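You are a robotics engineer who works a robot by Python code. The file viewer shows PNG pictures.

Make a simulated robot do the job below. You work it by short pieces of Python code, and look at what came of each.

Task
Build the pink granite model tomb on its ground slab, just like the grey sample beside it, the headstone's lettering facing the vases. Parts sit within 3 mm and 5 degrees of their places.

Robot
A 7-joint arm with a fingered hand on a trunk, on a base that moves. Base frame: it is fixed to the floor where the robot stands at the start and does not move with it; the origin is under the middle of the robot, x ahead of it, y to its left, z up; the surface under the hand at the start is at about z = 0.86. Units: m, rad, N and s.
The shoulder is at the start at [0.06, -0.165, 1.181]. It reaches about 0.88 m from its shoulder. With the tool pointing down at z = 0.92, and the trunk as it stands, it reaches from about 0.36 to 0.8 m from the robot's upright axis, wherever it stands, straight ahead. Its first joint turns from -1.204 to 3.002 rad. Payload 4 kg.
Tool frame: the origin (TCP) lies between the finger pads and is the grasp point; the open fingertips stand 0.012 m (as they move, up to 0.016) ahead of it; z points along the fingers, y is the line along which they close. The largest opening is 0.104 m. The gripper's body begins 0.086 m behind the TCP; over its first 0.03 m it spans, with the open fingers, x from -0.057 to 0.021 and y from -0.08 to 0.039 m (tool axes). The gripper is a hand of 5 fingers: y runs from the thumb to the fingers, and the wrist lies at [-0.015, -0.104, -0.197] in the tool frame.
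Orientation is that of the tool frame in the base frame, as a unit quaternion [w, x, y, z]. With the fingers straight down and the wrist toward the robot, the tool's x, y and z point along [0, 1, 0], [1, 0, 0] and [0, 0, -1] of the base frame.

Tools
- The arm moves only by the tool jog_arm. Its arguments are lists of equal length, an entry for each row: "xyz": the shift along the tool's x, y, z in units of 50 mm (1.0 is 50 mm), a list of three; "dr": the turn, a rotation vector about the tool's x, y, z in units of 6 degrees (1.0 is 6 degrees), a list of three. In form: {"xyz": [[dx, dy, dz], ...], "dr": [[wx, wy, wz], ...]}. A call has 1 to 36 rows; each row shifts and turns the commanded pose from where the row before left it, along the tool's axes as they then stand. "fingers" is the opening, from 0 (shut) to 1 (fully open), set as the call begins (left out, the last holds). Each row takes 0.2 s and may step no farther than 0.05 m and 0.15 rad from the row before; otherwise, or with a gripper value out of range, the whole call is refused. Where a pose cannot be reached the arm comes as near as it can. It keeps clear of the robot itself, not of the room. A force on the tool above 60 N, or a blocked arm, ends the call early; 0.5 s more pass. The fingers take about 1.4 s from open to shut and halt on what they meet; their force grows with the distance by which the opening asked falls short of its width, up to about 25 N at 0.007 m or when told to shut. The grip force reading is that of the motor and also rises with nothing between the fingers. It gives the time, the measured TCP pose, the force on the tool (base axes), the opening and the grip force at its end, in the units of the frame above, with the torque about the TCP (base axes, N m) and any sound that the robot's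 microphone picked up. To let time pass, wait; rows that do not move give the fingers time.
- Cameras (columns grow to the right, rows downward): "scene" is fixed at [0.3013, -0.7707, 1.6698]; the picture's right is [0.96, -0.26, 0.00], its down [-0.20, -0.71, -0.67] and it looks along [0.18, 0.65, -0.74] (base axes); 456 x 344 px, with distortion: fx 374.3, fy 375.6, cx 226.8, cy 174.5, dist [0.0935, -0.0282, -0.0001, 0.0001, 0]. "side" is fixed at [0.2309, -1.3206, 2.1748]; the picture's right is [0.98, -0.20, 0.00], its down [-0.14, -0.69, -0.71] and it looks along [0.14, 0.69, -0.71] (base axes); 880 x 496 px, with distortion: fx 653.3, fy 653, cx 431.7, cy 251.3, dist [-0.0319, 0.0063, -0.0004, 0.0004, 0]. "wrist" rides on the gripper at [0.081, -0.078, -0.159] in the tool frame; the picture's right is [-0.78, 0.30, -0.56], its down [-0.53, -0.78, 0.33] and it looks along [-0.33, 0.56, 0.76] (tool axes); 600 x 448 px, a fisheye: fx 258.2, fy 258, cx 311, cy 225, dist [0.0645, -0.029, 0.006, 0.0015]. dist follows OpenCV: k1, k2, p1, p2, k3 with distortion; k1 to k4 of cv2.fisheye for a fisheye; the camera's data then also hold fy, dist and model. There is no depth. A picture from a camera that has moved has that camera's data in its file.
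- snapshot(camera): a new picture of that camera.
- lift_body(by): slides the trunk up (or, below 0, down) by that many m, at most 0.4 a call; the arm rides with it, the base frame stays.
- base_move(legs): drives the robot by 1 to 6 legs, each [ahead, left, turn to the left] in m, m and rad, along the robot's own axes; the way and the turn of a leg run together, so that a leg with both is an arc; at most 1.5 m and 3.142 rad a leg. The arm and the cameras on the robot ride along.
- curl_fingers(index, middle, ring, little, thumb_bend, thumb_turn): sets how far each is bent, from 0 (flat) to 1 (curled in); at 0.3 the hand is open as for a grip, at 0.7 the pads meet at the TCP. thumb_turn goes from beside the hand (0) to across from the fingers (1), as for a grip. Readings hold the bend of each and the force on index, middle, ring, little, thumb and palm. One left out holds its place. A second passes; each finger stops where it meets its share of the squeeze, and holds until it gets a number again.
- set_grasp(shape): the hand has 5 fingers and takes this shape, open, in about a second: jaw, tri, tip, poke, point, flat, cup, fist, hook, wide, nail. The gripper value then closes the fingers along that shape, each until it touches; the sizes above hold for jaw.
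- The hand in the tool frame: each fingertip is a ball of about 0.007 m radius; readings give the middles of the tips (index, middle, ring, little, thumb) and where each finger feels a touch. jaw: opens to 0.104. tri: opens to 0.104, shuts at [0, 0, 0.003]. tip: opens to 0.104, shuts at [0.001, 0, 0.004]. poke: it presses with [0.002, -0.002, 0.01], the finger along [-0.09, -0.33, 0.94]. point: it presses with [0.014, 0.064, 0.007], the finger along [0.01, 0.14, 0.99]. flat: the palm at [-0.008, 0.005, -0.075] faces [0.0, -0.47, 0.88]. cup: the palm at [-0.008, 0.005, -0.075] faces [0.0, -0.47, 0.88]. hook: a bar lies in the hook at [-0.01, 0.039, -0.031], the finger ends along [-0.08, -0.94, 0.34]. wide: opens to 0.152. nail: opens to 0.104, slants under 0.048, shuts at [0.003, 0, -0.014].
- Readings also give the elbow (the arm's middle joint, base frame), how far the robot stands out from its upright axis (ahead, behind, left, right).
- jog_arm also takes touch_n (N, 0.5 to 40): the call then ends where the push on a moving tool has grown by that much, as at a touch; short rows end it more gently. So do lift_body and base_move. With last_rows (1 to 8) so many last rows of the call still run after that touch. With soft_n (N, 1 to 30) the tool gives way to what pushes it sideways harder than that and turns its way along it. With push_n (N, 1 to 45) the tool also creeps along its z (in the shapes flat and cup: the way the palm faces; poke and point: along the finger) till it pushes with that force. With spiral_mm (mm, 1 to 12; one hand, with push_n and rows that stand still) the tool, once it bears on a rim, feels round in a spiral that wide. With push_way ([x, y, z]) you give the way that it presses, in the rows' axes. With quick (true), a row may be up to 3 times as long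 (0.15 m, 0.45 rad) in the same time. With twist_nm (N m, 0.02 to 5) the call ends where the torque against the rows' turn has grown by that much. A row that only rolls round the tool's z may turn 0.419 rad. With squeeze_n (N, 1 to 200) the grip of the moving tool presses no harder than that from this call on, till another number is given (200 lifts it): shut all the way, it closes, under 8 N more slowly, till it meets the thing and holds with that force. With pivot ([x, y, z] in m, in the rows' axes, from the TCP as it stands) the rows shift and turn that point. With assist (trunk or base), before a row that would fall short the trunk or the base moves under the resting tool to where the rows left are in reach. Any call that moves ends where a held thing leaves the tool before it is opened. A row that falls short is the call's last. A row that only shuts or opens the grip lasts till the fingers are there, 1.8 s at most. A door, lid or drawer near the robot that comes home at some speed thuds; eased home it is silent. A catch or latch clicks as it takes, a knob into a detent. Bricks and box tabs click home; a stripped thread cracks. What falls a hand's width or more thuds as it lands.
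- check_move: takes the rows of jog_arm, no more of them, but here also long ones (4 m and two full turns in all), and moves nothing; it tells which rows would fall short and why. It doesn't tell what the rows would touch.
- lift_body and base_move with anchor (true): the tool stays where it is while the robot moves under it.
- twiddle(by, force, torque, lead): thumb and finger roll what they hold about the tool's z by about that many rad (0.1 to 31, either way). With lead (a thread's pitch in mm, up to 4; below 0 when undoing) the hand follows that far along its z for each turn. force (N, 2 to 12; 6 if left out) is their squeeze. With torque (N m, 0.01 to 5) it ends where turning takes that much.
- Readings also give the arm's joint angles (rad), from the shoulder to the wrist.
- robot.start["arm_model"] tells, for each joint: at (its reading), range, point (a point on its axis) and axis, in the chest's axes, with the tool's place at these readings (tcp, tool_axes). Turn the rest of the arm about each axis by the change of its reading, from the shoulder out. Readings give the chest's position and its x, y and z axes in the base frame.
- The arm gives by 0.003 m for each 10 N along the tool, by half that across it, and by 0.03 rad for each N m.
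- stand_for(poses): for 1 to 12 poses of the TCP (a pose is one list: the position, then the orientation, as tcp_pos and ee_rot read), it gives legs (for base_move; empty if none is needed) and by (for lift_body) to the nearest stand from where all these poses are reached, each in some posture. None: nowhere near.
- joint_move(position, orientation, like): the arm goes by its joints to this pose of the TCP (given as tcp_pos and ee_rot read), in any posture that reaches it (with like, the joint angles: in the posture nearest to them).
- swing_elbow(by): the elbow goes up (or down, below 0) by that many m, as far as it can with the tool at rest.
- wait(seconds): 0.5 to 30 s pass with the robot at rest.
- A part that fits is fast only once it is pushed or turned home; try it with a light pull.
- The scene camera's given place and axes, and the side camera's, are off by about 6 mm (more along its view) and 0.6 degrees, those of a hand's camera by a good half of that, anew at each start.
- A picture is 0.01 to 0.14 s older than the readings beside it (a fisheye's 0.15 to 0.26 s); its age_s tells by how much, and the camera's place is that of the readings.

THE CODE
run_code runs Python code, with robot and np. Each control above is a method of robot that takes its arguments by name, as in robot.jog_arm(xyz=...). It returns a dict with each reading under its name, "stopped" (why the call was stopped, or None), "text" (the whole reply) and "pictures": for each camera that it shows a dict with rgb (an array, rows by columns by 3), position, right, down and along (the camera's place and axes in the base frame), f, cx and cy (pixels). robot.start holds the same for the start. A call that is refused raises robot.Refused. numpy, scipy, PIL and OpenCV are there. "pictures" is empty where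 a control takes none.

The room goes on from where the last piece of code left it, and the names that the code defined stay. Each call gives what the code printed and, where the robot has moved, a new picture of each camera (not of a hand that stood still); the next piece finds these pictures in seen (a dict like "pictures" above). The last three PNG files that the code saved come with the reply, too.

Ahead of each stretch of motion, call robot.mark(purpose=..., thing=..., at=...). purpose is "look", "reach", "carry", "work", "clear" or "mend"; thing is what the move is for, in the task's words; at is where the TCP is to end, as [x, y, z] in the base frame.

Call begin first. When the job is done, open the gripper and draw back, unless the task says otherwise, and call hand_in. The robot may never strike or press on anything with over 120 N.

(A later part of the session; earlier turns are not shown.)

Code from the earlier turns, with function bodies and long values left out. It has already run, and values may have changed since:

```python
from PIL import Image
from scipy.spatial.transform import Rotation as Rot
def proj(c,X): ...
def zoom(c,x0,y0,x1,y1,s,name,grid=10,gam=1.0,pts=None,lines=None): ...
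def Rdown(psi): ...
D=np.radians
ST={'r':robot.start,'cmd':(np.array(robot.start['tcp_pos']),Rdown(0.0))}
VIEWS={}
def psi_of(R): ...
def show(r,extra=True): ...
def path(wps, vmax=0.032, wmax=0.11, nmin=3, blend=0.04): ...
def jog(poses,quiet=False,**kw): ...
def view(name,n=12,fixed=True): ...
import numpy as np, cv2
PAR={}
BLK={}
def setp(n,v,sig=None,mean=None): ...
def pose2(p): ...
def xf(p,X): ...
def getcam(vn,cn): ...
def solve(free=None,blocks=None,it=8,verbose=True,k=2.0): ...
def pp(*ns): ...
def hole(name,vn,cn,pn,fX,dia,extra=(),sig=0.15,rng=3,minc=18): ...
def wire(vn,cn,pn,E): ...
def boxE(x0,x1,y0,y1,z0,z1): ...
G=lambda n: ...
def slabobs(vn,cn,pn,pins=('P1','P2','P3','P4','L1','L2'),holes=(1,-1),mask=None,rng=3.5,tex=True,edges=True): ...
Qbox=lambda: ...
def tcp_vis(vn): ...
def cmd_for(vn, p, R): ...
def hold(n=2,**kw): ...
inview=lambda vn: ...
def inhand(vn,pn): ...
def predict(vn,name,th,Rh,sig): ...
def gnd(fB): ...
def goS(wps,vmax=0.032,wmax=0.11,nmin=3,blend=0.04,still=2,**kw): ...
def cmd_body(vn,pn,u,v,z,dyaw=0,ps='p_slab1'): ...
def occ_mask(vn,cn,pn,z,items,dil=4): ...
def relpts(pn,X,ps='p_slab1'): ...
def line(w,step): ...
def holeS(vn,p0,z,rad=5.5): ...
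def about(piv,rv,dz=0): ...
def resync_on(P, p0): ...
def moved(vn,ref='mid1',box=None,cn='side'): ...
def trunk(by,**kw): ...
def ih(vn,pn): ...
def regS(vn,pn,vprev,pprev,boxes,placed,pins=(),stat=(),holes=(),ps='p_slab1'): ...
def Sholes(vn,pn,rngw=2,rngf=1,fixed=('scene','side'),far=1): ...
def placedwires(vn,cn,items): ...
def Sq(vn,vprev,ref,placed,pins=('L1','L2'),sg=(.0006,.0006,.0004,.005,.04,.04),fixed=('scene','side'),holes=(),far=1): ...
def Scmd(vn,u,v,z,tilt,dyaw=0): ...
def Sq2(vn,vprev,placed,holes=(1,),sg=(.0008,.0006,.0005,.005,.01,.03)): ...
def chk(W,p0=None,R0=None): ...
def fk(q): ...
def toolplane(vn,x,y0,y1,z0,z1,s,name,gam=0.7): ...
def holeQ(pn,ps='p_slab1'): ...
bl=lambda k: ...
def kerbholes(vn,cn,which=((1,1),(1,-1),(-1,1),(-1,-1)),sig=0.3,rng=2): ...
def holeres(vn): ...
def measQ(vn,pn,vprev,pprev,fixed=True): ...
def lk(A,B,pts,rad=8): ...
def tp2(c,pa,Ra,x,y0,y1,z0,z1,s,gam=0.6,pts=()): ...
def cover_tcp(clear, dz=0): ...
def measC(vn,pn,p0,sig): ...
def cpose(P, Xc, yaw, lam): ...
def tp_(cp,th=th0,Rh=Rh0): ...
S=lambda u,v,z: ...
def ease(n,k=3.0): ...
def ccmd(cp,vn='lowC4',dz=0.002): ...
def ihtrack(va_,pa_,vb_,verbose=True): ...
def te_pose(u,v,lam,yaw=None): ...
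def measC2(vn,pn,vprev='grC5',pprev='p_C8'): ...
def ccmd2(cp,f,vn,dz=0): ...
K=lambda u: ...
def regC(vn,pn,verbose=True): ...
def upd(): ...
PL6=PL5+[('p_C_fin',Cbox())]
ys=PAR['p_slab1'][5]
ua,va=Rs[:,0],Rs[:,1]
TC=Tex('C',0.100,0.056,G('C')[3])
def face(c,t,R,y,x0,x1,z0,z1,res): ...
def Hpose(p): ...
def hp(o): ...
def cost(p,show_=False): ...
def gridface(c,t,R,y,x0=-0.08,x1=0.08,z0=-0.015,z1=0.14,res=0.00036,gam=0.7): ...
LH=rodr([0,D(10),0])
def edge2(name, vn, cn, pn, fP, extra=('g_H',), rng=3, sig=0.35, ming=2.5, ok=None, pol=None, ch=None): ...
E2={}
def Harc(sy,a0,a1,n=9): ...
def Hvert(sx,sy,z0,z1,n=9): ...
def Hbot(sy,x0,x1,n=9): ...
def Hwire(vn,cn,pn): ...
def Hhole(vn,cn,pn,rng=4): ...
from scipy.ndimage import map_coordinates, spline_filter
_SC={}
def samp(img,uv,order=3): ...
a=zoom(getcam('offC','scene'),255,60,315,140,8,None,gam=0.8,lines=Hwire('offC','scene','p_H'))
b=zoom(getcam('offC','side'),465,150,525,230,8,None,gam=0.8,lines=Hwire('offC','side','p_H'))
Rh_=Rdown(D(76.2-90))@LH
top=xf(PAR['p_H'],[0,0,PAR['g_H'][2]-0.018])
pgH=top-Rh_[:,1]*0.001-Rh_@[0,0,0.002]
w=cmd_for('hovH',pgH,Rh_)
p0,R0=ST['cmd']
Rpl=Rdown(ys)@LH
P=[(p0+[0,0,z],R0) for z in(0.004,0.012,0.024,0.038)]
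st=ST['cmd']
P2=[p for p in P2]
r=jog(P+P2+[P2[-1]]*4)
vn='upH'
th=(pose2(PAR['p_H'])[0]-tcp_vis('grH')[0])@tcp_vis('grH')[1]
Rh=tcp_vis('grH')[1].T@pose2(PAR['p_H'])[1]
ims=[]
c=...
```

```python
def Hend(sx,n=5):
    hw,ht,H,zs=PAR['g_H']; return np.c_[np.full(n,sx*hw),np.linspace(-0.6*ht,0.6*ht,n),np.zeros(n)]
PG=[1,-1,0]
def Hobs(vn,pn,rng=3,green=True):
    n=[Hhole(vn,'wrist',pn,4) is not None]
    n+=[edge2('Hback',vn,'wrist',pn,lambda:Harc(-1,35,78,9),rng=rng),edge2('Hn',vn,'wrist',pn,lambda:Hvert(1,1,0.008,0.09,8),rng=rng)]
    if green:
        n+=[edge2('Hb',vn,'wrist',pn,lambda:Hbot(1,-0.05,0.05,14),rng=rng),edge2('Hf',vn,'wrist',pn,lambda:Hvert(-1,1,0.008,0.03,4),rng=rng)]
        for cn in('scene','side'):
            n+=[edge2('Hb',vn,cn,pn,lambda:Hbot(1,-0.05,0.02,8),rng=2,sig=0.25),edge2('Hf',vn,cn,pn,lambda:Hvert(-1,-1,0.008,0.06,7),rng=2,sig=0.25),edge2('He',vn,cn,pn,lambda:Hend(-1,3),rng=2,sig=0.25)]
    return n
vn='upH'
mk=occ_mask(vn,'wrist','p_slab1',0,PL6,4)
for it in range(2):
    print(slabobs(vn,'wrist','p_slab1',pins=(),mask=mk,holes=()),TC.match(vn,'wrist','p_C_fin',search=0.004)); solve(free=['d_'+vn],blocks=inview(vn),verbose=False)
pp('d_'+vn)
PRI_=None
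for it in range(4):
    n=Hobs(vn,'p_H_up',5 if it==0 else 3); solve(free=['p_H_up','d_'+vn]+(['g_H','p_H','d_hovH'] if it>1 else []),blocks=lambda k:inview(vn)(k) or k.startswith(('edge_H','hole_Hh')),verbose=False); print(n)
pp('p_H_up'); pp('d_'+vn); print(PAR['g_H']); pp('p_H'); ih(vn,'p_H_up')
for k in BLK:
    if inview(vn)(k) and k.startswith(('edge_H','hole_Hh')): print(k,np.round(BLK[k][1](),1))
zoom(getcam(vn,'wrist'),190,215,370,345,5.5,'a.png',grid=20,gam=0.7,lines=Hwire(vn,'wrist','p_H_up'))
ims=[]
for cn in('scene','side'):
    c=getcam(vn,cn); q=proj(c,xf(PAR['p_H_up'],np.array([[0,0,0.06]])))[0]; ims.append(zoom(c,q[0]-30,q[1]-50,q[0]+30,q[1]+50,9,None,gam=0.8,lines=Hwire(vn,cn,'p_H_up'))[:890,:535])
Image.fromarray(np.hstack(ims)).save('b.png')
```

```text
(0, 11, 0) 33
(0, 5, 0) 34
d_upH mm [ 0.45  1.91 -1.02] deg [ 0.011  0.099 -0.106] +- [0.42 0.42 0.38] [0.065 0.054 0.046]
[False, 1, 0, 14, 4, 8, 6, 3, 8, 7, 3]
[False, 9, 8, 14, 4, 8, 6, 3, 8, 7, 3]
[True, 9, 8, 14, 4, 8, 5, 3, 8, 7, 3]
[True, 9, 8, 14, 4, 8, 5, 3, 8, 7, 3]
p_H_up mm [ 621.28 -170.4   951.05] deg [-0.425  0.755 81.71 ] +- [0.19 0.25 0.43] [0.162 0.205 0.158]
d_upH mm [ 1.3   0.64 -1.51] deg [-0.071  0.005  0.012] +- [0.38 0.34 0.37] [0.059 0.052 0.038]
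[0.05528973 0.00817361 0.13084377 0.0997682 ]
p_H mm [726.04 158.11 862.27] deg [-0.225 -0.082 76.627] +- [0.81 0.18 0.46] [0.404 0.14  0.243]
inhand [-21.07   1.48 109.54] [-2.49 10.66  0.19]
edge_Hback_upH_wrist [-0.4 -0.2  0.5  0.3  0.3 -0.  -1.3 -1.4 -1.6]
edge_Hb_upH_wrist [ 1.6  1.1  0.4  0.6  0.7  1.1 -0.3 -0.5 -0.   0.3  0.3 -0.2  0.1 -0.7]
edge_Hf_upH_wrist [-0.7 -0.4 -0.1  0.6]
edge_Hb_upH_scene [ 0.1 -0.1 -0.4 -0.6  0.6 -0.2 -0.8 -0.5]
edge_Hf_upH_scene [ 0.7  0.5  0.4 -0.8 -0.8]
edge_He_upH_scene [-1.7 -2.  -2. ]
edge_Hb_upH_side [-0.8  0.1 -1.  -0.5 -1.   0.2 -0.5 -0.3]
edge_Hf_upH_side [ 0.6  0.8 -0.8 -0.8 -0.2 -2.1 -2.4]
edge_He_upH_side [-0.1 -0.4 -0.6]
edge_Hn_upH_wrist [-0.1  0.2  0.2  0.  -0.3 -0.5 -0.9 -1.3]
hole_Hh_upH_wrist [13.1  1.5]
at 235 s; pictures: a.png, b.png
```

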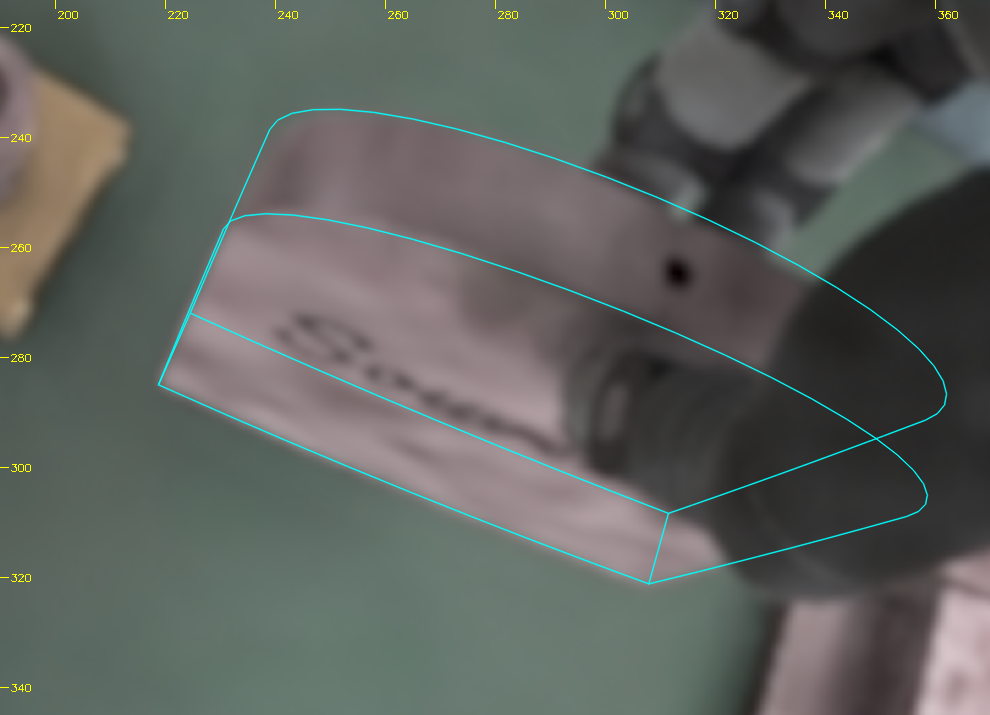

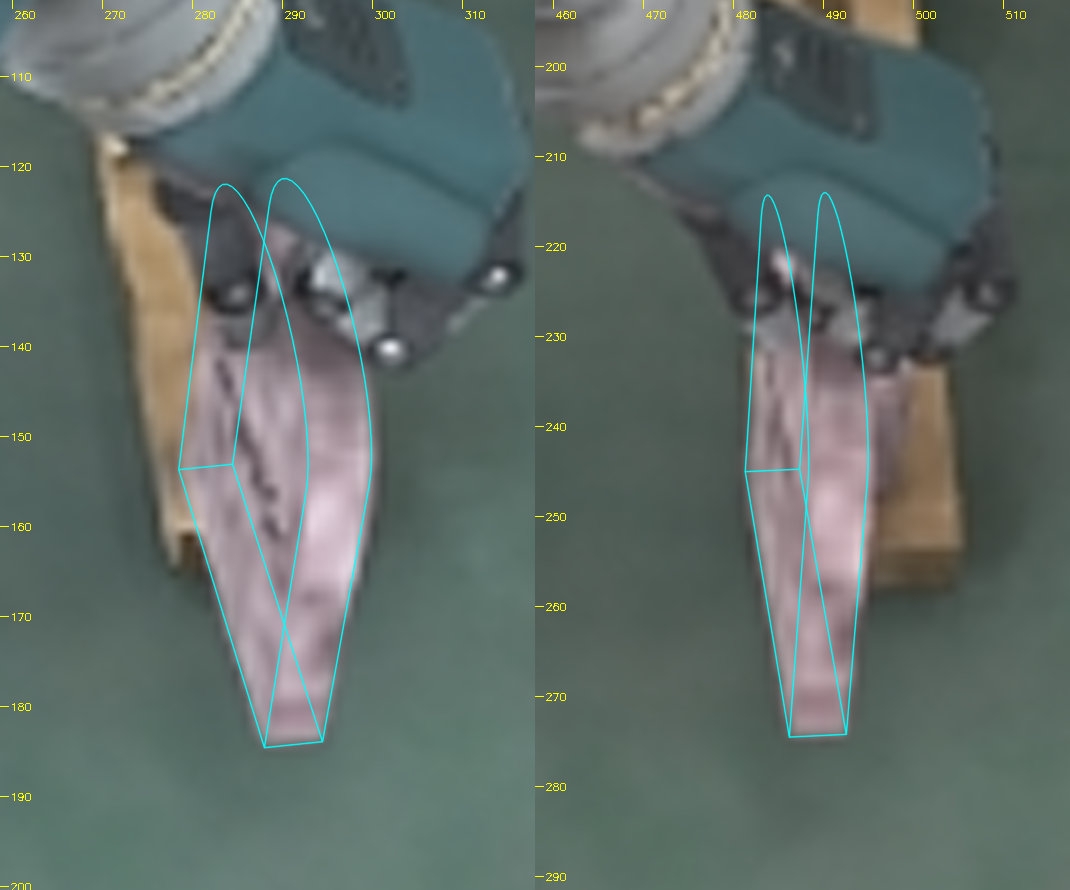

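```python
vg='grH'
print(hole('Hh',vg,'wrist','p_H',lambda:(0,0,PAR['g_H'][2]),0.0042,['g_H'],rng=5,sig=0.2))
print(edge2('Hback',vg,'wrist','p_H',lambda:Harc(-1,35,78,9)),edge2('Hn',vg,'wrist','p_H',lambda:Hvert(1,1,0.035,0.09,6)))
print(hole('Hh',vn,'wrist','p_H_up',lambda:(0,0,PAR['g_H'][2]),0.0042,['g_H'],rng=5,sig=0.2))
blH=lambda k:inview('upH')(k) or k.startswith(('edge_H','hole_Hh'))
for it in range(2):
    solve(free=['p_H_up','d_upH','g_H','p_H','d_hovH','d_grH'],blocks=blH,verbose=False,k=20 if it==0 else 4)
    Hobs(vn,'p_H_up',3)
solve(free=['p_H_up','d_upH','g_H','p_H','d_hovH','d_grH'],blocks=blH,verbose=False,k=4)
pp('p_H_up'); pp('d_upH'); print(PAR['g_H']); pp('p_H'); pp('d_grH'); ih('grH','p_H'); ih(vn,'p_H_up')
for k in BLK:
    if k.startswith(('edge_H','hole_Hh')): print(k,np.round(BLK[k][1](),1))
zoom(getcam(vn,'wrist'),205,220,335,330,8,'a.png',grid=20,gam=0.7,lines=Hwire(vn,'wrist','p_H_up'),pts=np.vstack([E2[k] for k in E2 if k.endswith('upH_wrist')]+[proj(getcam(vn,'wrist'),xf(PAR['p_H_up'],np.array([[0,0,PAR['g_H'][2]]])))]))
```

```text
[ 3.12867434e+02  2.63210413e+02  1.28541276e+00  3.79997059e+01
 -1.13145215e+00 -2.58159686e-01  9.89707793e-01  9.93415126e-01]
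9 6
[313.16832482 264.67330438   1.1918707   50.77610484  -0.79092753
  -0.73832001   0.95942789   0.935709  ]
p_H_up mm [ 621.51 -170.74  950.6 ] deg [-0.517  1.349 81.476] +- [0.17 0.24 0.38] [0.15  0.164 0.139]
d_upH mm [ 1.64  0.67 -1.61] deg [-0.064 -0.047  0.027] +- [0.38 0.33 0.35] [0.056 0.051 0.037]
[0.05516653 0.00834928 0.13031308 0.09945022]
p_H mm [726.06 158.25 862.82] deg [-0.363 -0.211 76.546] +- [0.75 0.17 0.45] [0.371 0.125 0.217]
d_grH mm [-0.66 -0.29 -0.49] deg [ 0.009 -0.024 -0.034] +- [0.41 0.41 0.65] [0.106 0.1   0.108]
inhand [-18.56   3.52 114.16] [-0.18  9.59  0.29]
inhand [-21.44   1.82 110.08] [-2.24 11.29  0.34]
hole_Hh_hovH_wrist [-0.3  0.4]
hole_Hh_offC_scene [ 2.3 -0.3]
hole_Hh_offC_side [ 0.9 -1.2]
edge_Hback_hovH_wrist [-1.5 -0.7 -0.3  0.2  0.4  1.  -0.5 -0.8 -1.1 -1.3  0.1  1.4]
edge_Hfront_hovH_wrist [-1.   0.3  1.6  1.1  1.   1.3 -0.1  0.4 -0.2]
edge_Hn_hovH_wrist [-0.1  0.3  0.6 -0.1 -0.8]
edge_Hn_hovC_wrist [-0.3 -0.3 -0.9 -0.8]
edge_Hn_relC_wrist [ 0.1  0.2 -0.1  0.2]
edge_Hn_upS2_wrist [-0.8  1. ]
edge_Hn_hovS2_wrist [4.  4.1 5.7 1.7]
edge_Hf_hovC_wrist [-0.6 -0.6 -1.5 -1.3 -0.7 -1.4]
edge_Harc_hovC_wrist [ 2.6  1.2  1.2 -1.  -2.  -1.1]
edge_Hf_relC_wrist [-0.  -0.2 -0.6 -1.  -0.3 -0. ]
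edge_Harc_relC_wrist [ 2.9  1.2  1.  -1.6 -2.6 -2.1]
edge_Hfb_offC_scene [-0.1 -0.2  0.4 -3.3  0.7  0.1  0.1 -0.2]
edge_Hfb_offC_side [ 0.3  0.2 -5.1 -3.8  1.1  0.8  1.   0.7]
edge_Hback_upH_wrist [-1.1  0.2  0.3  1.   0.6  0.4 -0.6 -0.8 -0.1]
edge_Hb_upH_wrist [ 1.4  0.9  0.2  0.5  0.6  1.1 -0.3 -0.5  0.   0.4  0.4 -0.1  0.2 -0.5]
edge_Hf_upH_wrist [-0.5 -0.2  0.   0.6]
edge_Hb_upH_scene [-0.1 -0.2 -0.5 -0.7  0.5 -0.3 -0.8 -0.6]
edge_Hf_upH_scene [ 1.1  0.8  0.7 -0.9 -0.9]
edge_He_upH_scene [-1.8 -2.1 -2.1]
edge_Hb_upH_side [-1.1 -0.  -1.1 -0.5 -0.9  0.2 -0.4 -0.2]
edge_Hf_upH_side [ 1.   1.  -0.5 -0.6 -0.  -2.1 -2.3]
edge_He_upH_side [-0.2 -0.5 -0.7]
edge_Hn_upH_wrist [ 0.6  0.7  0.3 -0.4 -1.  -1.7 -2.7 -3.6]
hole_Hh_grH_wrist [ 0.9 -1.2]
edge_Hback_grH_wrist [-0.8 -1.   0.4  0.5  1.   0.8  1.3  0.6 -0.2]
edge_Hn_grH_wrist [ 0.5  0.7  0.8 -0.2 -1.5 -1.3]
hole_Hh_upH_wrist [ 2.3 -0.1]
at 235 s; pictures: a.png
```

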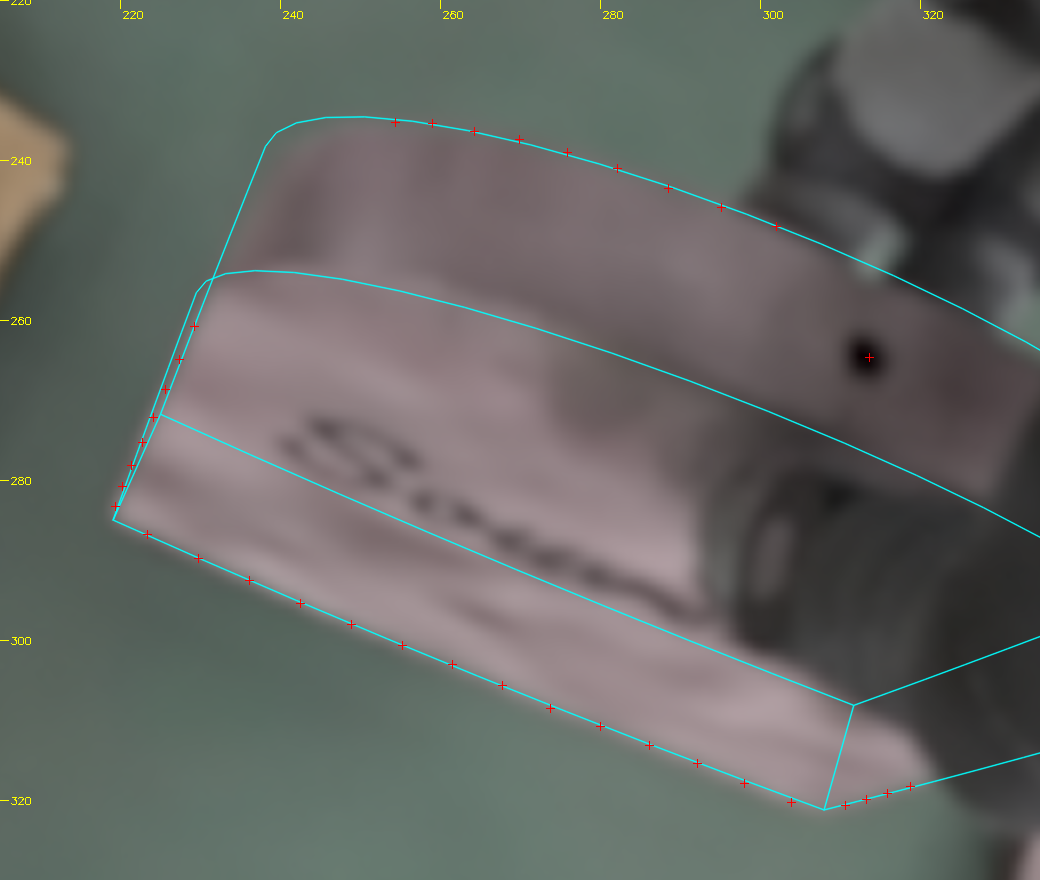

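```python
setp('p_H',PAR['p_H']+[0,0,0.004,0,0,0],[.003,.003,.01,.02,.003,.01]); setp('g_H',PAR['g_H']-[0,0,0.004,0.004],[.001,.001,.01,.01])
setp('p_H_up',PAR['p_H_up'].copy(),[.01,.01,.01,.1,.1,.1])
def tieH(name,va_,pa_,vb_,pb_,st,sr):
    st=np.array(st,float)*np.ones(3); sr=np.array(sr,float)*np.ones(3)
    def f():
        g=np.array([0,0,PAR['g_H'][2]-0.018]); t1,R1=inhand(va_,pa_);t2,R2=inhand(vb_,pb_); return np.r_[(t2+R2@g-t1-R1@g)/st,Rot.from_matrix(R2@R1.T).as_rotvec()/sr]
    BLK['con_'+name+'_%s_'%vb_]=([pa_,pb_,'d_'+va_,'d_'+vb_,'c_wrist','g_H'],f)
tieH('H','grH','p_H','upH','p_H_up',[0.001,0.001,0.0004],[0.02,0.02,0.04])
for it in range(3):
    solve(free=['p_H_up','d_upH','g_H','p_H','d_hovH','d_grH'],blocks=blH,verbose=False,k=3)
    if it<2: Hobs(vn,'p_H_up',3)
pp('p_H_up'); pp('d_upH'); print(PAR['g_H']); pp('p_H'); pp('d_grH'); pp('d_hovH'); ih('grH','p_H'); ih(vn,'p_H_up')
for k in BLK:
    if k.startswith(('edge_H','hole_Hh','con_H')) and ('upH' in k or 'hole' in k or 'grH' in k): print(k,np.round(BLK[k][1](),1))
# the sample's headstone: height above its plinth
obs=[(getcam('offC','scene'),(377.8,333.0)),(getcam('offC','side'),(531.5,381.5))]
ims=[]
for v_ in('onC','dnS2'):
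    c=getcam(v_,'wrist'); ims.append(zoom(c,420,150,590,265,5,None,grid=10,gam=0.8))
Image.fromarray(np.vstack(ims)).save('a.png')
```

```text
p_H_up mm [ 621.04 -170.48  952.14] deg [ 0.713  0.689 81.359] +- [0.18 0.22 0.42] [0.185 0.158 0.14 ]
d_upH mm [ 1.16  0.99 -1.06] deg [-0.076  0.032 -0.011] +- [0.38 0.33 0.36] [0.056 0.052 0.038]
[0.05518884 0.00837078 0.12379761 0.09276785]
p_H mm [726.07 158.42 869.62] deg [-0.353 -0.325 76.544] +- [0.74 0.17 0.79] [0.385 0.125 0.216]
d_grH mm [-0.5  -0.43 -1.11] deg [ 0.023 -0.013 -0.029] +- [0.41 0.41 0.56] [0.106 0.1   0.108]
d_hovH mm [-1.48  0.32 -1.17] deg [-0.018 -0.103  0.043] +- [0.45 0.46 0.69] [0.103 0.099 0.107]
inhand [-17.39   3.6  108.13] [-0.18  9.48  0.26]
inhand [-20.61   1.29 107.97] [-2.14 10.56 -0.87]
hole_Hh_hovH_wrist [-0.1  0.6]
hole_Hh_offC_scene [ 2.4 -0.6]
hole_Hh_offC_side [ 1.  -1.5]
edge_Hback_upH_wrist [ 0.2  0.3  0.9  1.2  1.   0.6 -0.5 -0.7  0.1]
edge_Hb_upH_wrist [ 1.   0.7 -0.   0.3  0.5  1.1 -0.2 -0.3  0.3  0.8  0.9  0.5  0.9  0.3]
edge_Hf_upH_wrist [0.  0.1 0.2 0.5]
edge_Hb_upH_scene [-0.3 -0.6 -0.7 -0.8  0.5 -0.3 -0.7 -0.5]
edge_Hf_upH_scene [0.4 0.6 0.7 0.3 0.5]
edge_He_upH_scene [-0.8 -1.  -0.9]
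edge_Hb_upH_side [-1.4 -0.7 -1.6 -1.  -1.4 -0.2 -0.7 -0.5]
edge_Hf_upH_side [ 0.4  0.7 -0.6 -0.3  0.7 -1.1 -0.9]
edge_He_upH_side [0.8 0.6 0.6]
edge_Hn_upH_wrist [-0.2  0.  -0.  -0.1 -0.3 -0.5 -0.9 -1.3]
hole_Hh_grH_wrist [ 0.8 -1.1]
edge_Hback_grH_wrist [-0.8 -0.9  0.4  0.5  1.   0.8  1.3  0.6 -0.2]
edge_Hn_grH_wrist [ 0.4  0.6  0.8 -0.1 -1.3 -1. ]
con_H_upH_ [-1.2 -0.9  0.5  1.  -1.  -0.8]
hole_Hh_upH_wrist [ 1.4 -1.5]
at 235 s; pictures: a.png
```

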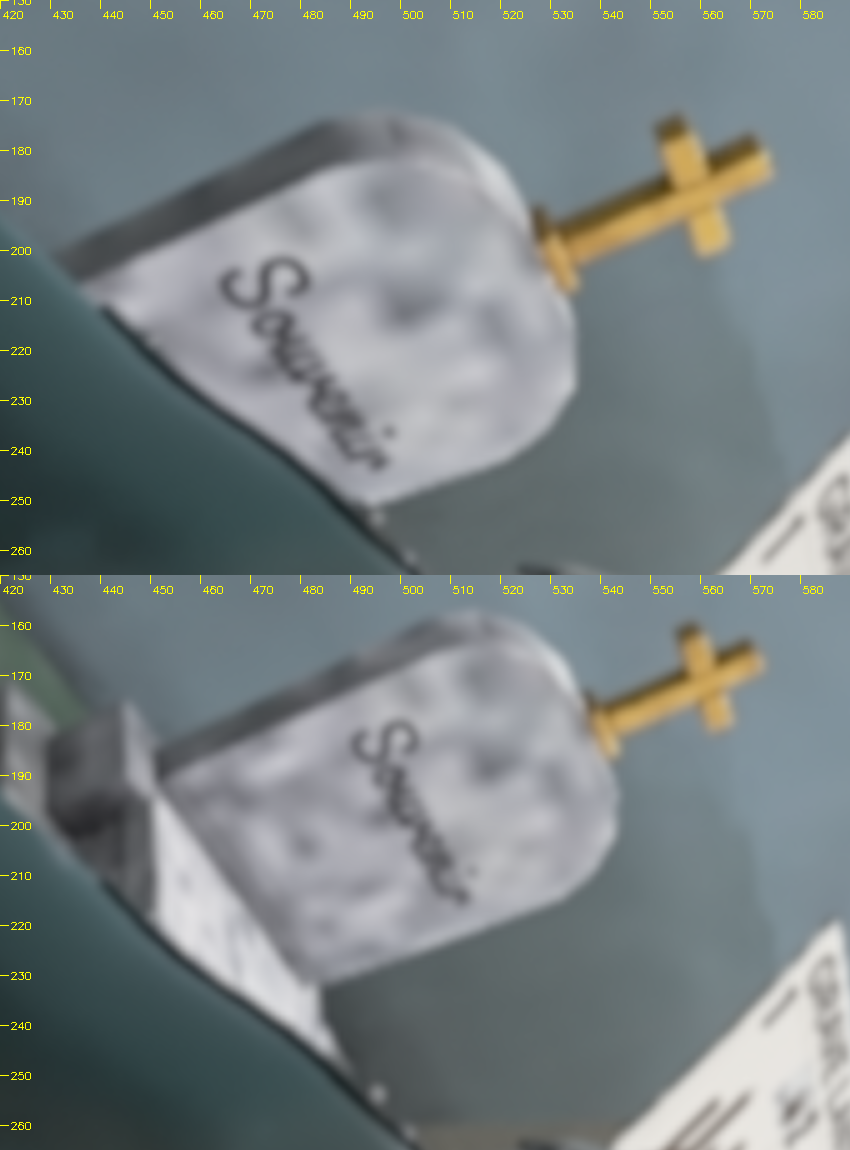

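```python
w=cmd_body('upH','p_H_up',0.131,0,0.053,np.pi/2); print(w[0],psi_of(w[1]))
p0,R0=ST['cmd']
P=path([(np.r_[w[0][:2]+[0,0.03],p0[2]-0.004],w[1]),w],vmax=0.028,blend=0.03); print(len(P),chk(P))
r=jog(P+[P[-1]]*5)
def Hbox(): return (-0.0552,0.0552,-0.0084,0.0084,0,0.124)
def measH(vn,pn,vprev,pprev,fixed=True,show_=True):
    for k in [k for k in BLK if inview(vn)(k)]: BLK.pop(k)
    th,Rh=inhand(vprev,pprev); getcam(vn,'wrist')
    for itr in range(3):
        predict(vn,pn,th,Rh,[.01,.01,.01,.1,.1,.1])
        mk=occ_mask(vn,'wrist','p_slab1',0,[(pn,Hbox())]+PL6,5)
        o=slabobs(vn,'wrist','p_slab1',pins=(),mask=mk,holes=())
        o2=TC.match(vn,'wrist','p_C_fin',search=0.004,mask=occ_mask(vn,'wrist','p_C_fin',G('C')[3],[(pn,Hbox())],4))
        solve(free=['d_'+vn],blocks=inview(vn),verbose=False)
    predict(vn,pn,th,Rh,[.01,.01,.01,.1,.1,.1]); print(o,o2); pp('d_'+vn)
    print('predicted',holeH(pn))
def holeH(pn): return (relpts(pn,np.array([[0.0351,0,0],[-0.0351,0,0],[0,0,PAR['g_H'][2]]]))*1000).round(2).tolist()
view('ovH'); vn='ovH'; measH(vn,'p_H_ov','upH','p_H_up')
zoom(getcam(vn,'wrist'),190,215,370,365,5.5,'a.png',grid=20,gam=0.7,lines=Hwire(vn,'wrist','p_H_ov')+wire(vn,'wrist','p_Q_fin',boxE(*Qbox())))
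ims=[]
for cn in('scene','side'):
    c=getcam(vn,cn); q=proj(c,xf(PAR['p_H_ov'],np.array([[0,0,0.03]])))[0]; ims.append(zoom(c,q[0]-30,q[1]-50,q[0]+30,q[1]+50,9,None,gam=0.8,lines=Hwire(vn,cn,'p_H_ov'))[:890,:535])
Image.fromarray(np.hstack(ims)).save('b.png')
print(lk(VIEWS['upH']['wrist']['rgb'],VIEWS[vn]['wrist']['rgb'],[(313,265),(248,276),(265,286),(283,294),(255,241)],6).round(2))
```

```text
[ 0.63553438 -0.39596053  1.04010481] -12.515424518874799
11 every row is in reach
t 237.9 stopped None tcp [0.6338, -0.3974, 1.0425] psi -12.62 zaxis [ 0.0517  0.1742 -0.9833] | err mm [-1.7 -1.4  2.4] deg [-0.27  0.02 -0.11]
  F [0.1, -0.3, -5.4] T [-0.02, 0.02, -0.02] w 0.0133 gf 25.6 ff [9.4, 10.3, 0.0, 0.0, 19.6, 0.0]
   mean force: [0.06, -0.12, -5.36]
   fingertips: [[0.0065, 0.012, 0.0028], [-0.0099, 0.0123, 0.0029], [-0.025, -0.0038, -0.0662], [-0.0367, -0.0051, -0.0706], [-0.0017, -0.0124, 0.0015]]
   touch: [[0.007, 0.0075, 0.0026], [-0.0097, 0.0087, 0.0029], -, -, [-0.002, -0.0067, 0.0024]]
   joint angles: [1.267, 1.185, -1.344, 1.428, 1.276, -0.84, 0.59]
   elbow: [0.1993, -0.4729, 1.2619]
   joints allow a turn about the tool's z of: [2.094, -1.396]
   chest position: [0.0042, -0.0063, 1.2991]
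ovH cam in tool [ 0.0817 -0.0776 -0.1593]
(1, 44, 0) 29
d_ovH mm [-1.18 -0.31 -1.13] deg [-0.02   0.162 -0.022] +- [0.32 0.35 0.29] [0.072 0.051 0.049]
predicted [[131.72, 33.9, 56.3], [131.85, -36.3, 56.58], [131.17, -0.72, 180.24]]
[[-0.14  0.14  0.03]
 [ 0.12  0.37  0.05]
 [-0.07  0.09  0.07]
 [ 0.36  0.25  0.02]
 [ 6.48  3.6   0.23]]
at 238 s; pictures: scene, wrist, side, a.png, b.png
```

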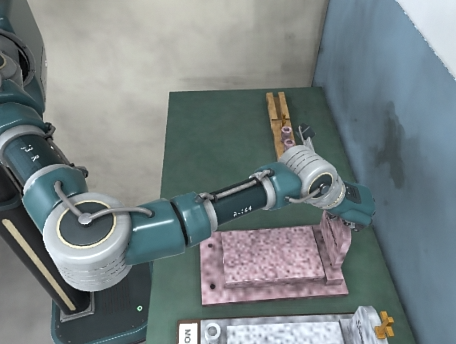

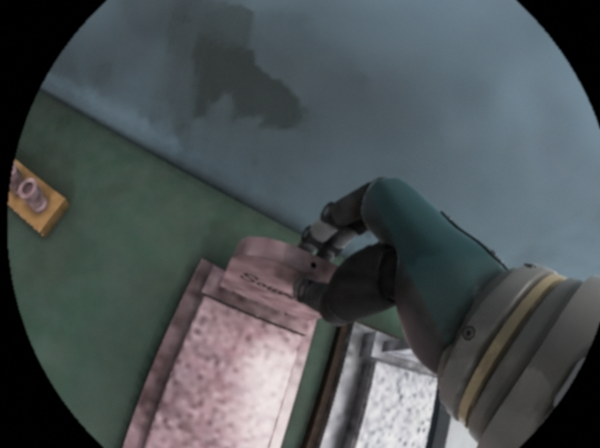

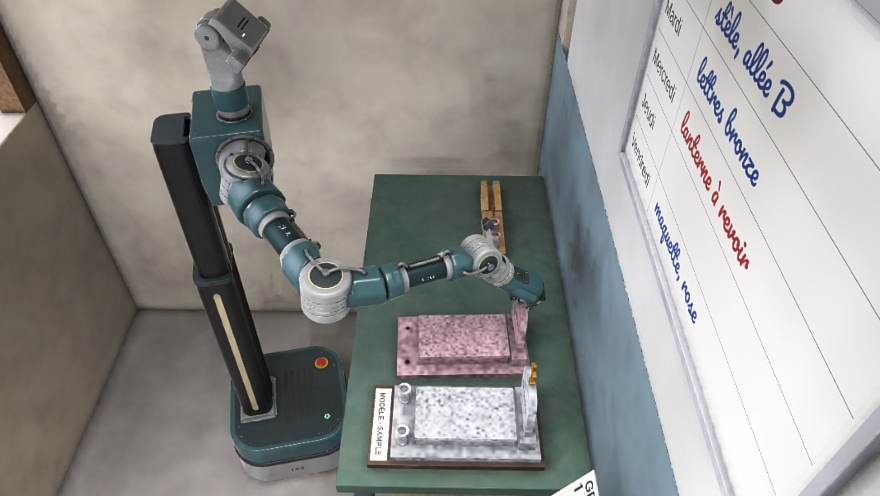

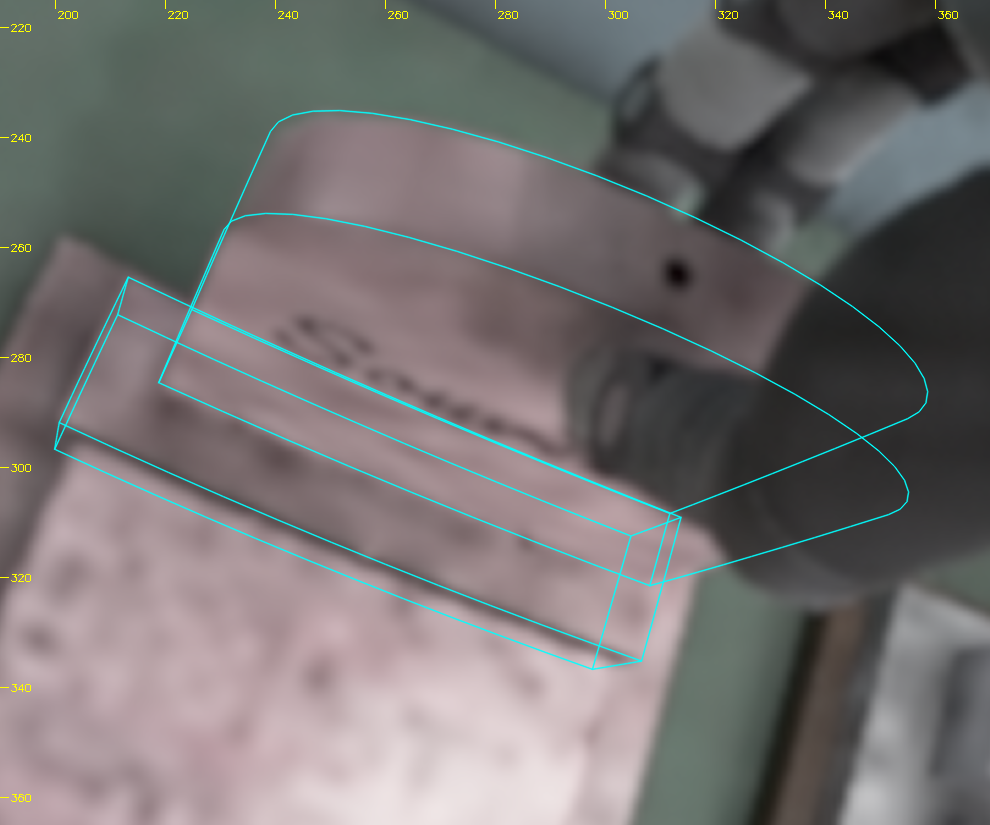

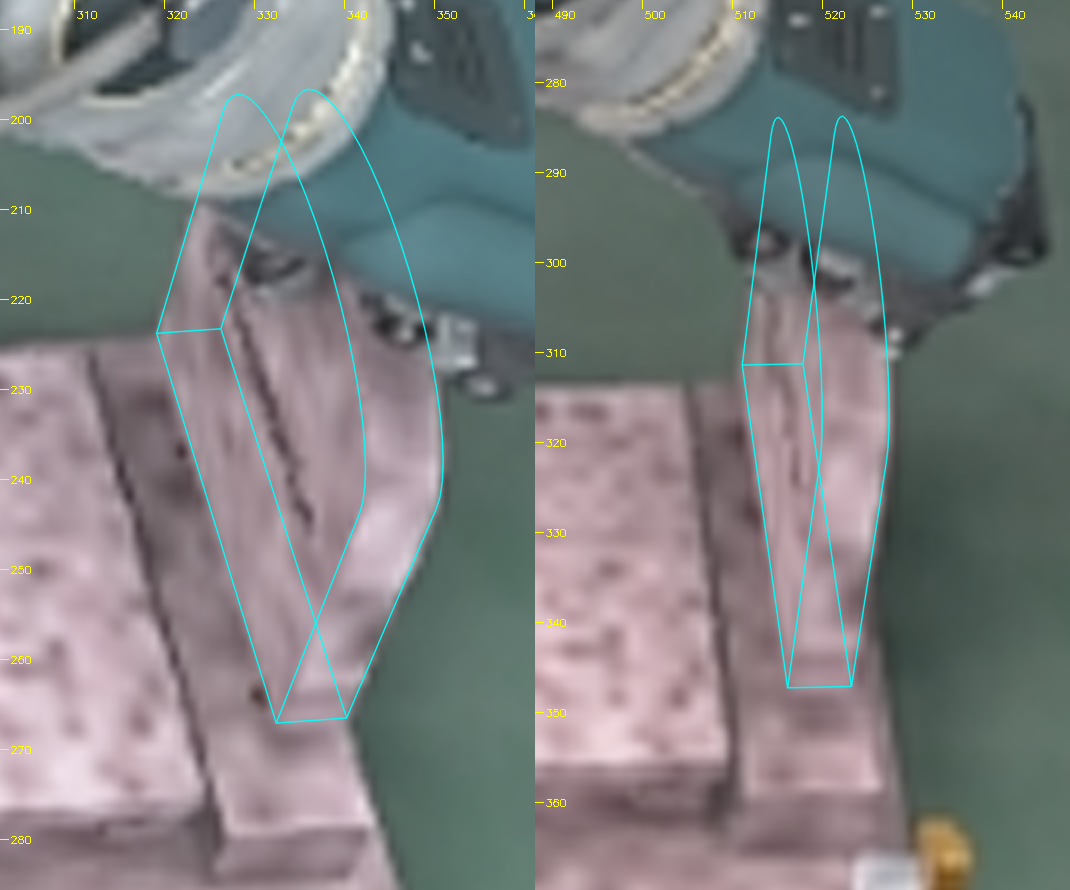

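```python
def fitH(vn,pn,vprev,pprev,verbose=True):
    for it in range(2):
        n=[Hhole(vn,'wrist',pn,3) is not None,edge2('Hback',vn,'wrist',pn,lambda:Harc(-1,35,78,9),rng=2.5),edge2('Hn',vn,'wrist',pn,lambda:Hvert(1,1,0.05,0.09,5),rng=2.5),edge2('Hb',vn,'wrist',pn,lambda:Hbot(1,-0.03,0.05,12),rng=2.5,sig=0.5,ming=1.5)]
        for cn in('scene','side'):
            n+=[edge2('Hb',vn,cn,pn,lambda:Hbot(1,-0.05,0.045,9),rng=1.5,sig=0.35),edge2('Hf',vn,cn,pn,lambda:Hvert(-1,-1,0.03 if cn=='scene' else 0.055,0.09,6),rng=1.5,sig=0.25)]
        n+=[edge2('Hn',vn,'scene',pn,lambda:Hvert(1,1,0.02,0.05,4),rng=1.5,sig=0.25)]
        tieH('H',vprev,pprev,vn,pn,0.0003,0.003)
        solve(free=['d_'+vn,pn],blocks=inview(vn),verbose=False)
    print(n)
    if verbose:
        for k in BLK:
            if inview(vn)(k) and k.startswith(('edge_H','hole_Hh','con_H')): print(k,np.round(BLK[k][1](),1))
    pp('d_'+vn); ih(vn,pn); print('fitted',holeH(pn))
fitH('ovH','p_H_ov','upH','p_H_up')
w=cmd_body('ovH','p_H_ov',0.131,0,0.0455,np.pi/2); print((w[0]-ST['cmd'][0])*1000, np.degrees(Rot.from_matrix(w[1]@ST['cmd'][1].T).as_rotvec()))
```

```text
[True, 9, 5, 12, 8, 5, 9, 6, 3]
edge_Hback_ovH_wrist [-1.5 -0.4  1.4  1.4  0.7  1.   1.7 -1.3 -0.5]
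edge_Hn_ovH_wrist [-1.1 -0.5 -0.1  0.1 -0.3]
edge_Hb_ovH_wrist [-1.  -2.5  0.2 -0.2 -0.8 -2.   0.3  0.9  0.9  0.   1.4  0.7]
edge_Hb_ovH_scene [ 0.  -0.2 -0.2  2.   0.3  0.7  0.8  0.7]
edge_Hf_ovH_scene [-0.5  0.6 -0.3 -0.  -0.1]
edge_Hb_ovH_side [-0.3 -0.3 -0.6 -0.8  0.2 -0.   0.1  0.9  0.5]
edge_Hf_ovH_side [-0.3  0.2  0.3 -0.2  0.2  0.4]
edge_Hn_ovH_scene [-1.6 -0.8 -0.2]
con_H_ovH_ [-0.7 -0.3  0.7  0.1 -1.3 -0.3]
hole_Hh_ovH_wrist [ 1.5 -0.9]
d_ovH mm [-1.12 -0.34 -1.03] deg [-0.038  0.15  -0.016] +- [0.3  0.33 0.26] [0.065 0.046 0.048]
inhand [-21.25   1.18 108.1 ] [-2.2  10.78 -0.9 ]
fitted [[131.56, 33.27, 55.84], [131.75, -36.93, 56.39], [131.13, -0.87, 179.91]]
[  0.03252205   1.01068589 -10.59900814] [ 0.47604989  0.17185581 -0.15428436]
at 238 s; pictures: none, as the robot has not moved
```

```python
goS([w],vmax=0.005,still=5)
view('ovHb'); measH('ovHb','p_H_ovb','ovH','p_H_ov'); fitH('ovHb','p_H_ovb','ovH','p_H_ov')
print(lk(VIEWS['upH']['wrist']['rgb'],VIEWS['ovHb']['wrist']['rgb'],[(313,265),(248,276),(265,286),(283,294)],6).round(2))
```

```text
t 240.0 stopped None tcp [0.6347, -0.3944, 1.0306] psi -12.61 zaxis [ 0.0511  0.1813 -0.9821] | err mm [-0.9  0.5  1.1] deg [-0.33 -0.11  0.06]
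  F [1.1, 0.4, -1.2] T [-0.01, -0.03, -0.01] w 0.013 gf 25.1 ff [9.8, 10.4, 0.0, 0.0, 20.1, 0.0]
   mean force: [0.31, 0.96, -2.55]
   fingertips: [[0.0101, 0.0114, 0.0029], [-0.0099, 0.0123, 0.0029], [-0.025, -0.0038, -0.0662], [-0.0367, -0.0051, -0.0706], [-0.001, -0.0131, 0.0021]]
   touch: [[0.0094, 0.0069, 0.003], [-0.0102, 0.0086, 0.003], -, -, [-0.0014, -0.0081, 0.0026]]
   joint angles: [1.244, 1.178, -1.347, 1.424, 1.271, -0.815, 0.6]
   elbow: [0.1997, -0.4722, 1.2542]
   joints allow a turn about the tool's z of: [2.094, -1.396]
   chest position: [0.0044, -0.0044, 1.2989]
ovHb cam in tool [ 0.083  -0.0782 -0.1592]
(1, 43, 0) 28
d_ovHb mm [-1.66  0.01 -1.46] deg [-0.053  0.101 -0.075] +- [0.31 0.34 0.28] [0.073 0.051 0.048]
predicted [[129.86, 38.33, 44.11], [130.1, -31.87, 44.32], [129.97, 3.61, 168.01]]
[True, 9, 5, 12, 8, 5, 9, 6, 2]
edge_Hback_ovHb_wrist [-2.9 -1.9 -0.4 -1.1 -1.1 -0.8 -0.2 -1.4 -1.7]
edge_Hn_ovHb_wrist [1.  1.5 1.4 1.  0.6]
edge_Hb_ovHb_wrist [-3.3 -2.1 -2.2 -1.2 -2.2 -1.6 -0.9 -0.3 -0.1 -0.2  0.5  0. ]
edge_Hb_ovHb_scene [-2.6 -1.6 -2.  -1.  -0.4 -0.  -0.   0.5]
edge_Hf_ovHb_scene [-1.4 -0.8 -0.  -0.7 -0.3]
edge_Hb_ovHb_side [-1.7 -1.3 -1.8 -1.8 -0.7 -0.6  0.1 -0.1  0.5]
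edge_Hf_ovHb_side [-1.3 -1.1 -0.9 -0.4 -0.1 -0.1]
edge_Hn_ovHb_scene [-0.6  1.4]
con_H_ovHb_ [ 1.1 -0.2  3.2 -7.5  0.1 -6.1]
hole_Hh_ovHb_wrist [ 0.6 -2.7]
d_ovHb mm [-1.5  -0.35 -1.35] deg [-0.106  0.068 -0.087] +- [0.29 0.32 0.26] [0.067 0.048 0.047]
inhand [-20.86   3.82 109.07] [-2.99 10.82  0.4 ]
fitted [[132.11, 38.81, 43.25], [133.33, -31.38, 43.52], [129.67, 4.14, 167.14]]
[[-1.3   1.14  0.06]
 [-0.99  0.46  0.08]
 [-0.56 -0.68  0.13]
 [ 0.01 -0.97  0.04]]
at 240 s; pictures: scene, wrist, side
```

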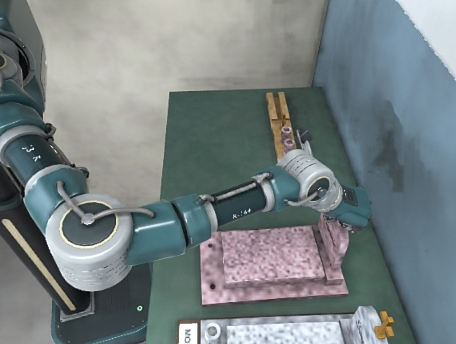

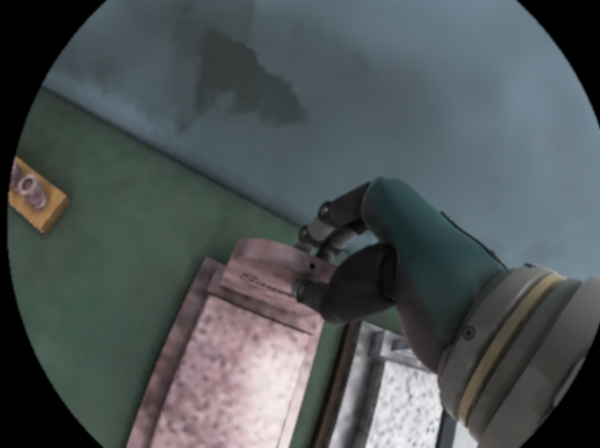

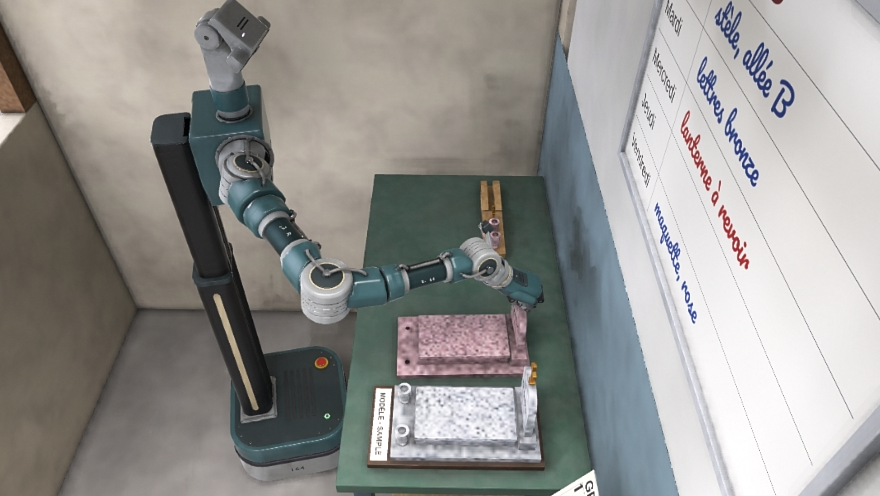

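```python
p0,R0=ST['cmd']
robot.mark(purpose='mend',thing='headstone',at=list(S(0.131,0,0.145)))
P=[(p0+ua*du+va*dv+[0,0,dz],R0) for du,dv,dz in((0,0,0.003),(0,-0.002,0.006),(0.0003,-0.005,0.007),(0.0006,-0.0055,0.0065),(0.0006,-0.0045,0.0052),(0.0006,-0.0035,0.0038))]
r=jog(P+[P[-1]]*5)
def fitH(vn,pn,vprev,pprev,verbose=True,st=0.0005,sr=0.01):
    for it in range(3):
        n=[Hhole(vn,'wrist',pn,3) is not None,edge2('Hback',vn,'wrist',pn,lambda:Harc(-1,35,78,9),rng=2.5),edge2('Hn',vn,'wrist',pn,lambda:Hvert(1,1,0.05,0.09,5),rng=2.5),edge2('Hb',vn,'wrist',pn,lambda:Hbot(1,-0.03,0.05,12),rng=2.5,sig=0.5,ming=1.5)]
        for cn in('scene','side'):
            n+=[edge2('Hb',vn,cn,pn,lambda:Hbot(1,-0.05,0.045,9),rng=1.5,sig=0.35),edge2('Hf',vn,cn,pn,lambda:Hvert(-1,-1,0.03 if cn=='scene' else 0.055,0.09,6),rng=1.5,sig=0.25)]
        tieH('H',vprev,pprev,vn,pn,st,sr)
        cA=getcam('upH','wrist'); XL=np.array([[x,PAR['g_H'][1],z] for x,z in((0.034,0.063),(0.017,0.06),(0,0.06),(-0.012,0.06))]); qA=proj(cA,xf(PAR['p_H_up'],XL))
        d=lk(VIEWS['upH']['wrist']['rgb'],VIEWS[vn]['wrist']['rgb'],qA,6); ok=d[:,2]<0.2
        BLK['edge_Hlet_%s_wrist'%vn]=([pn,'d_'+vn,'c_wrist'],lambda XL=XL[ok],q=(qA+d[:,:2])[ok]:((proj(getcam(vn,'wrist'),xf(PAR[pn],XL))-q)/0.2).ravel())
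        solve(free=['d_'+vn,pn],blocks=inview(vn),verbose=False)
    print(n)
    if verbose:
        for k in BLK:
            if inview(vn)(k) and k.startswith(('edge_H','hole_Hh','con_H')): print(k,np.round(BLK[k][1](),1))
    pp('d_'+vn); ih(vn,pn); print('fitted',holeH(pn))
view('ovHc'); measH('ovHc','p_H_ovc','ovH','p_H_ov'); fitH('ovHc','p_H_ovc','ovH','p_H_ov')
```

```text
t 242.3 stopped None tcp [0.6332, -0.3994, 1.0327] psi -12.60 zaxis [ 0.0495  0.18   -0.9824] | err mm [-2.3 -0.9 -0.6] deg [-0.4  -0.02  0.07]
  F [0.7, 0.2, -5.3] T [-0.02, 0.0, 0.01] w 0.0123 gf 22.7 ff [9.6, 8.6, 0.0, 0.0, 18.4, 0.0]
   mean force: [-0.1, -0.28, -5.74]
   fingertips: [[0.0085, 0.0121, 0.0022], [-0.0088, 0.0125, 0.0032], [-0.025, -0.0038, -0.0662], [-0.0367, -0.0051, -0.0706], [0.0007, -0.0134, 0.0017]]
   touch: [[0.0091, 0.0082, 0.0028], [-0.009, 0.0084, 0.0027], -, -, [0.0004, -0.0075, 0.0024]]
   joint angles: [1.244, 1.183, -1.339, 1.419, 1.281, -0.82, 0.585]
   elbow: [0.2008, -0.4713, 1.2572]
   joints allow a turn about the tool's z of: [2.094, -1.396]
   chest position: [0.0036, -0.0055, 1.2989]
ovHc cam in tool [ 0.0825 -0.0768 -0.159 ]
(1, 44, 0) 29
d_ovHc mm [-1.61  0.02 -2.32] deg [-0.094  0.141 -0.119] +- [0.31 0.34 0.28] [0.072 0.05  0.048]
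predicted [[130.32, 33.27, 46.67], [130.54, -36.93, 46.83], [130.44, -1.55, 170.55]]
[True, 9, 5, 12, 9, 6, 9, 6]
edge_Hback_ovHc_wrist [-0.4 -0.1  2.   1.4  1.   0.7  0.8 -0.8 -0.6]
edge_Hn_ovHc_wrist [-0.5  0.2  0.  -0.5 -0.6]
edge_Hb_ovHc_wrist [-1.6 -0.3  0.1 -0.1 -0.9 -0.8  0.1  0.2  0.1  0.1 -0.  -0.3]
edge_Hb_ovHc_scene [ 0.2 -1.7 -0.4  1.2  0.1  0.3  0.7  0.2  0.6]
edge_Hf_ovHc_scene [0.  0.4 0.4 0.5 0.3 0.7]
edge_Hb_ovHc_side [ 0.5  0.  -0.7 -0.  -0.8  0.5  0.1  0.6  0.2]
edge_Hf_ovHc_side [-1.  -0.2  0.3  0.2  0.1  0.4]
con_H_ovHc_ [ 2.8 -0.9  1.3 -2.2  0.9  1.9]
edge_Hlet_ovHc_wrist [ 0.  -0.5  0.3  0.3 -0.7 -0.6  3.   1. ]
hole_Hh_ovHc_wrist [ 1.5 -3.3]
d_ovHc mm [-1.78  0.17 -2.45] deg [-0.06   0.169 -0.13 ] +- [0.3  0.33 0.26] [0.068 0.047 0.048]
inhand [-18.87   2.58 108.92] [-0.9  10.3   0.35]
fitted [[132.57, 35.73, 46.67], [131.23, -34.45, 46.22], [129.59, -0.11, 170.22]]
at 242 s; pictures: scene, wrist, side
```

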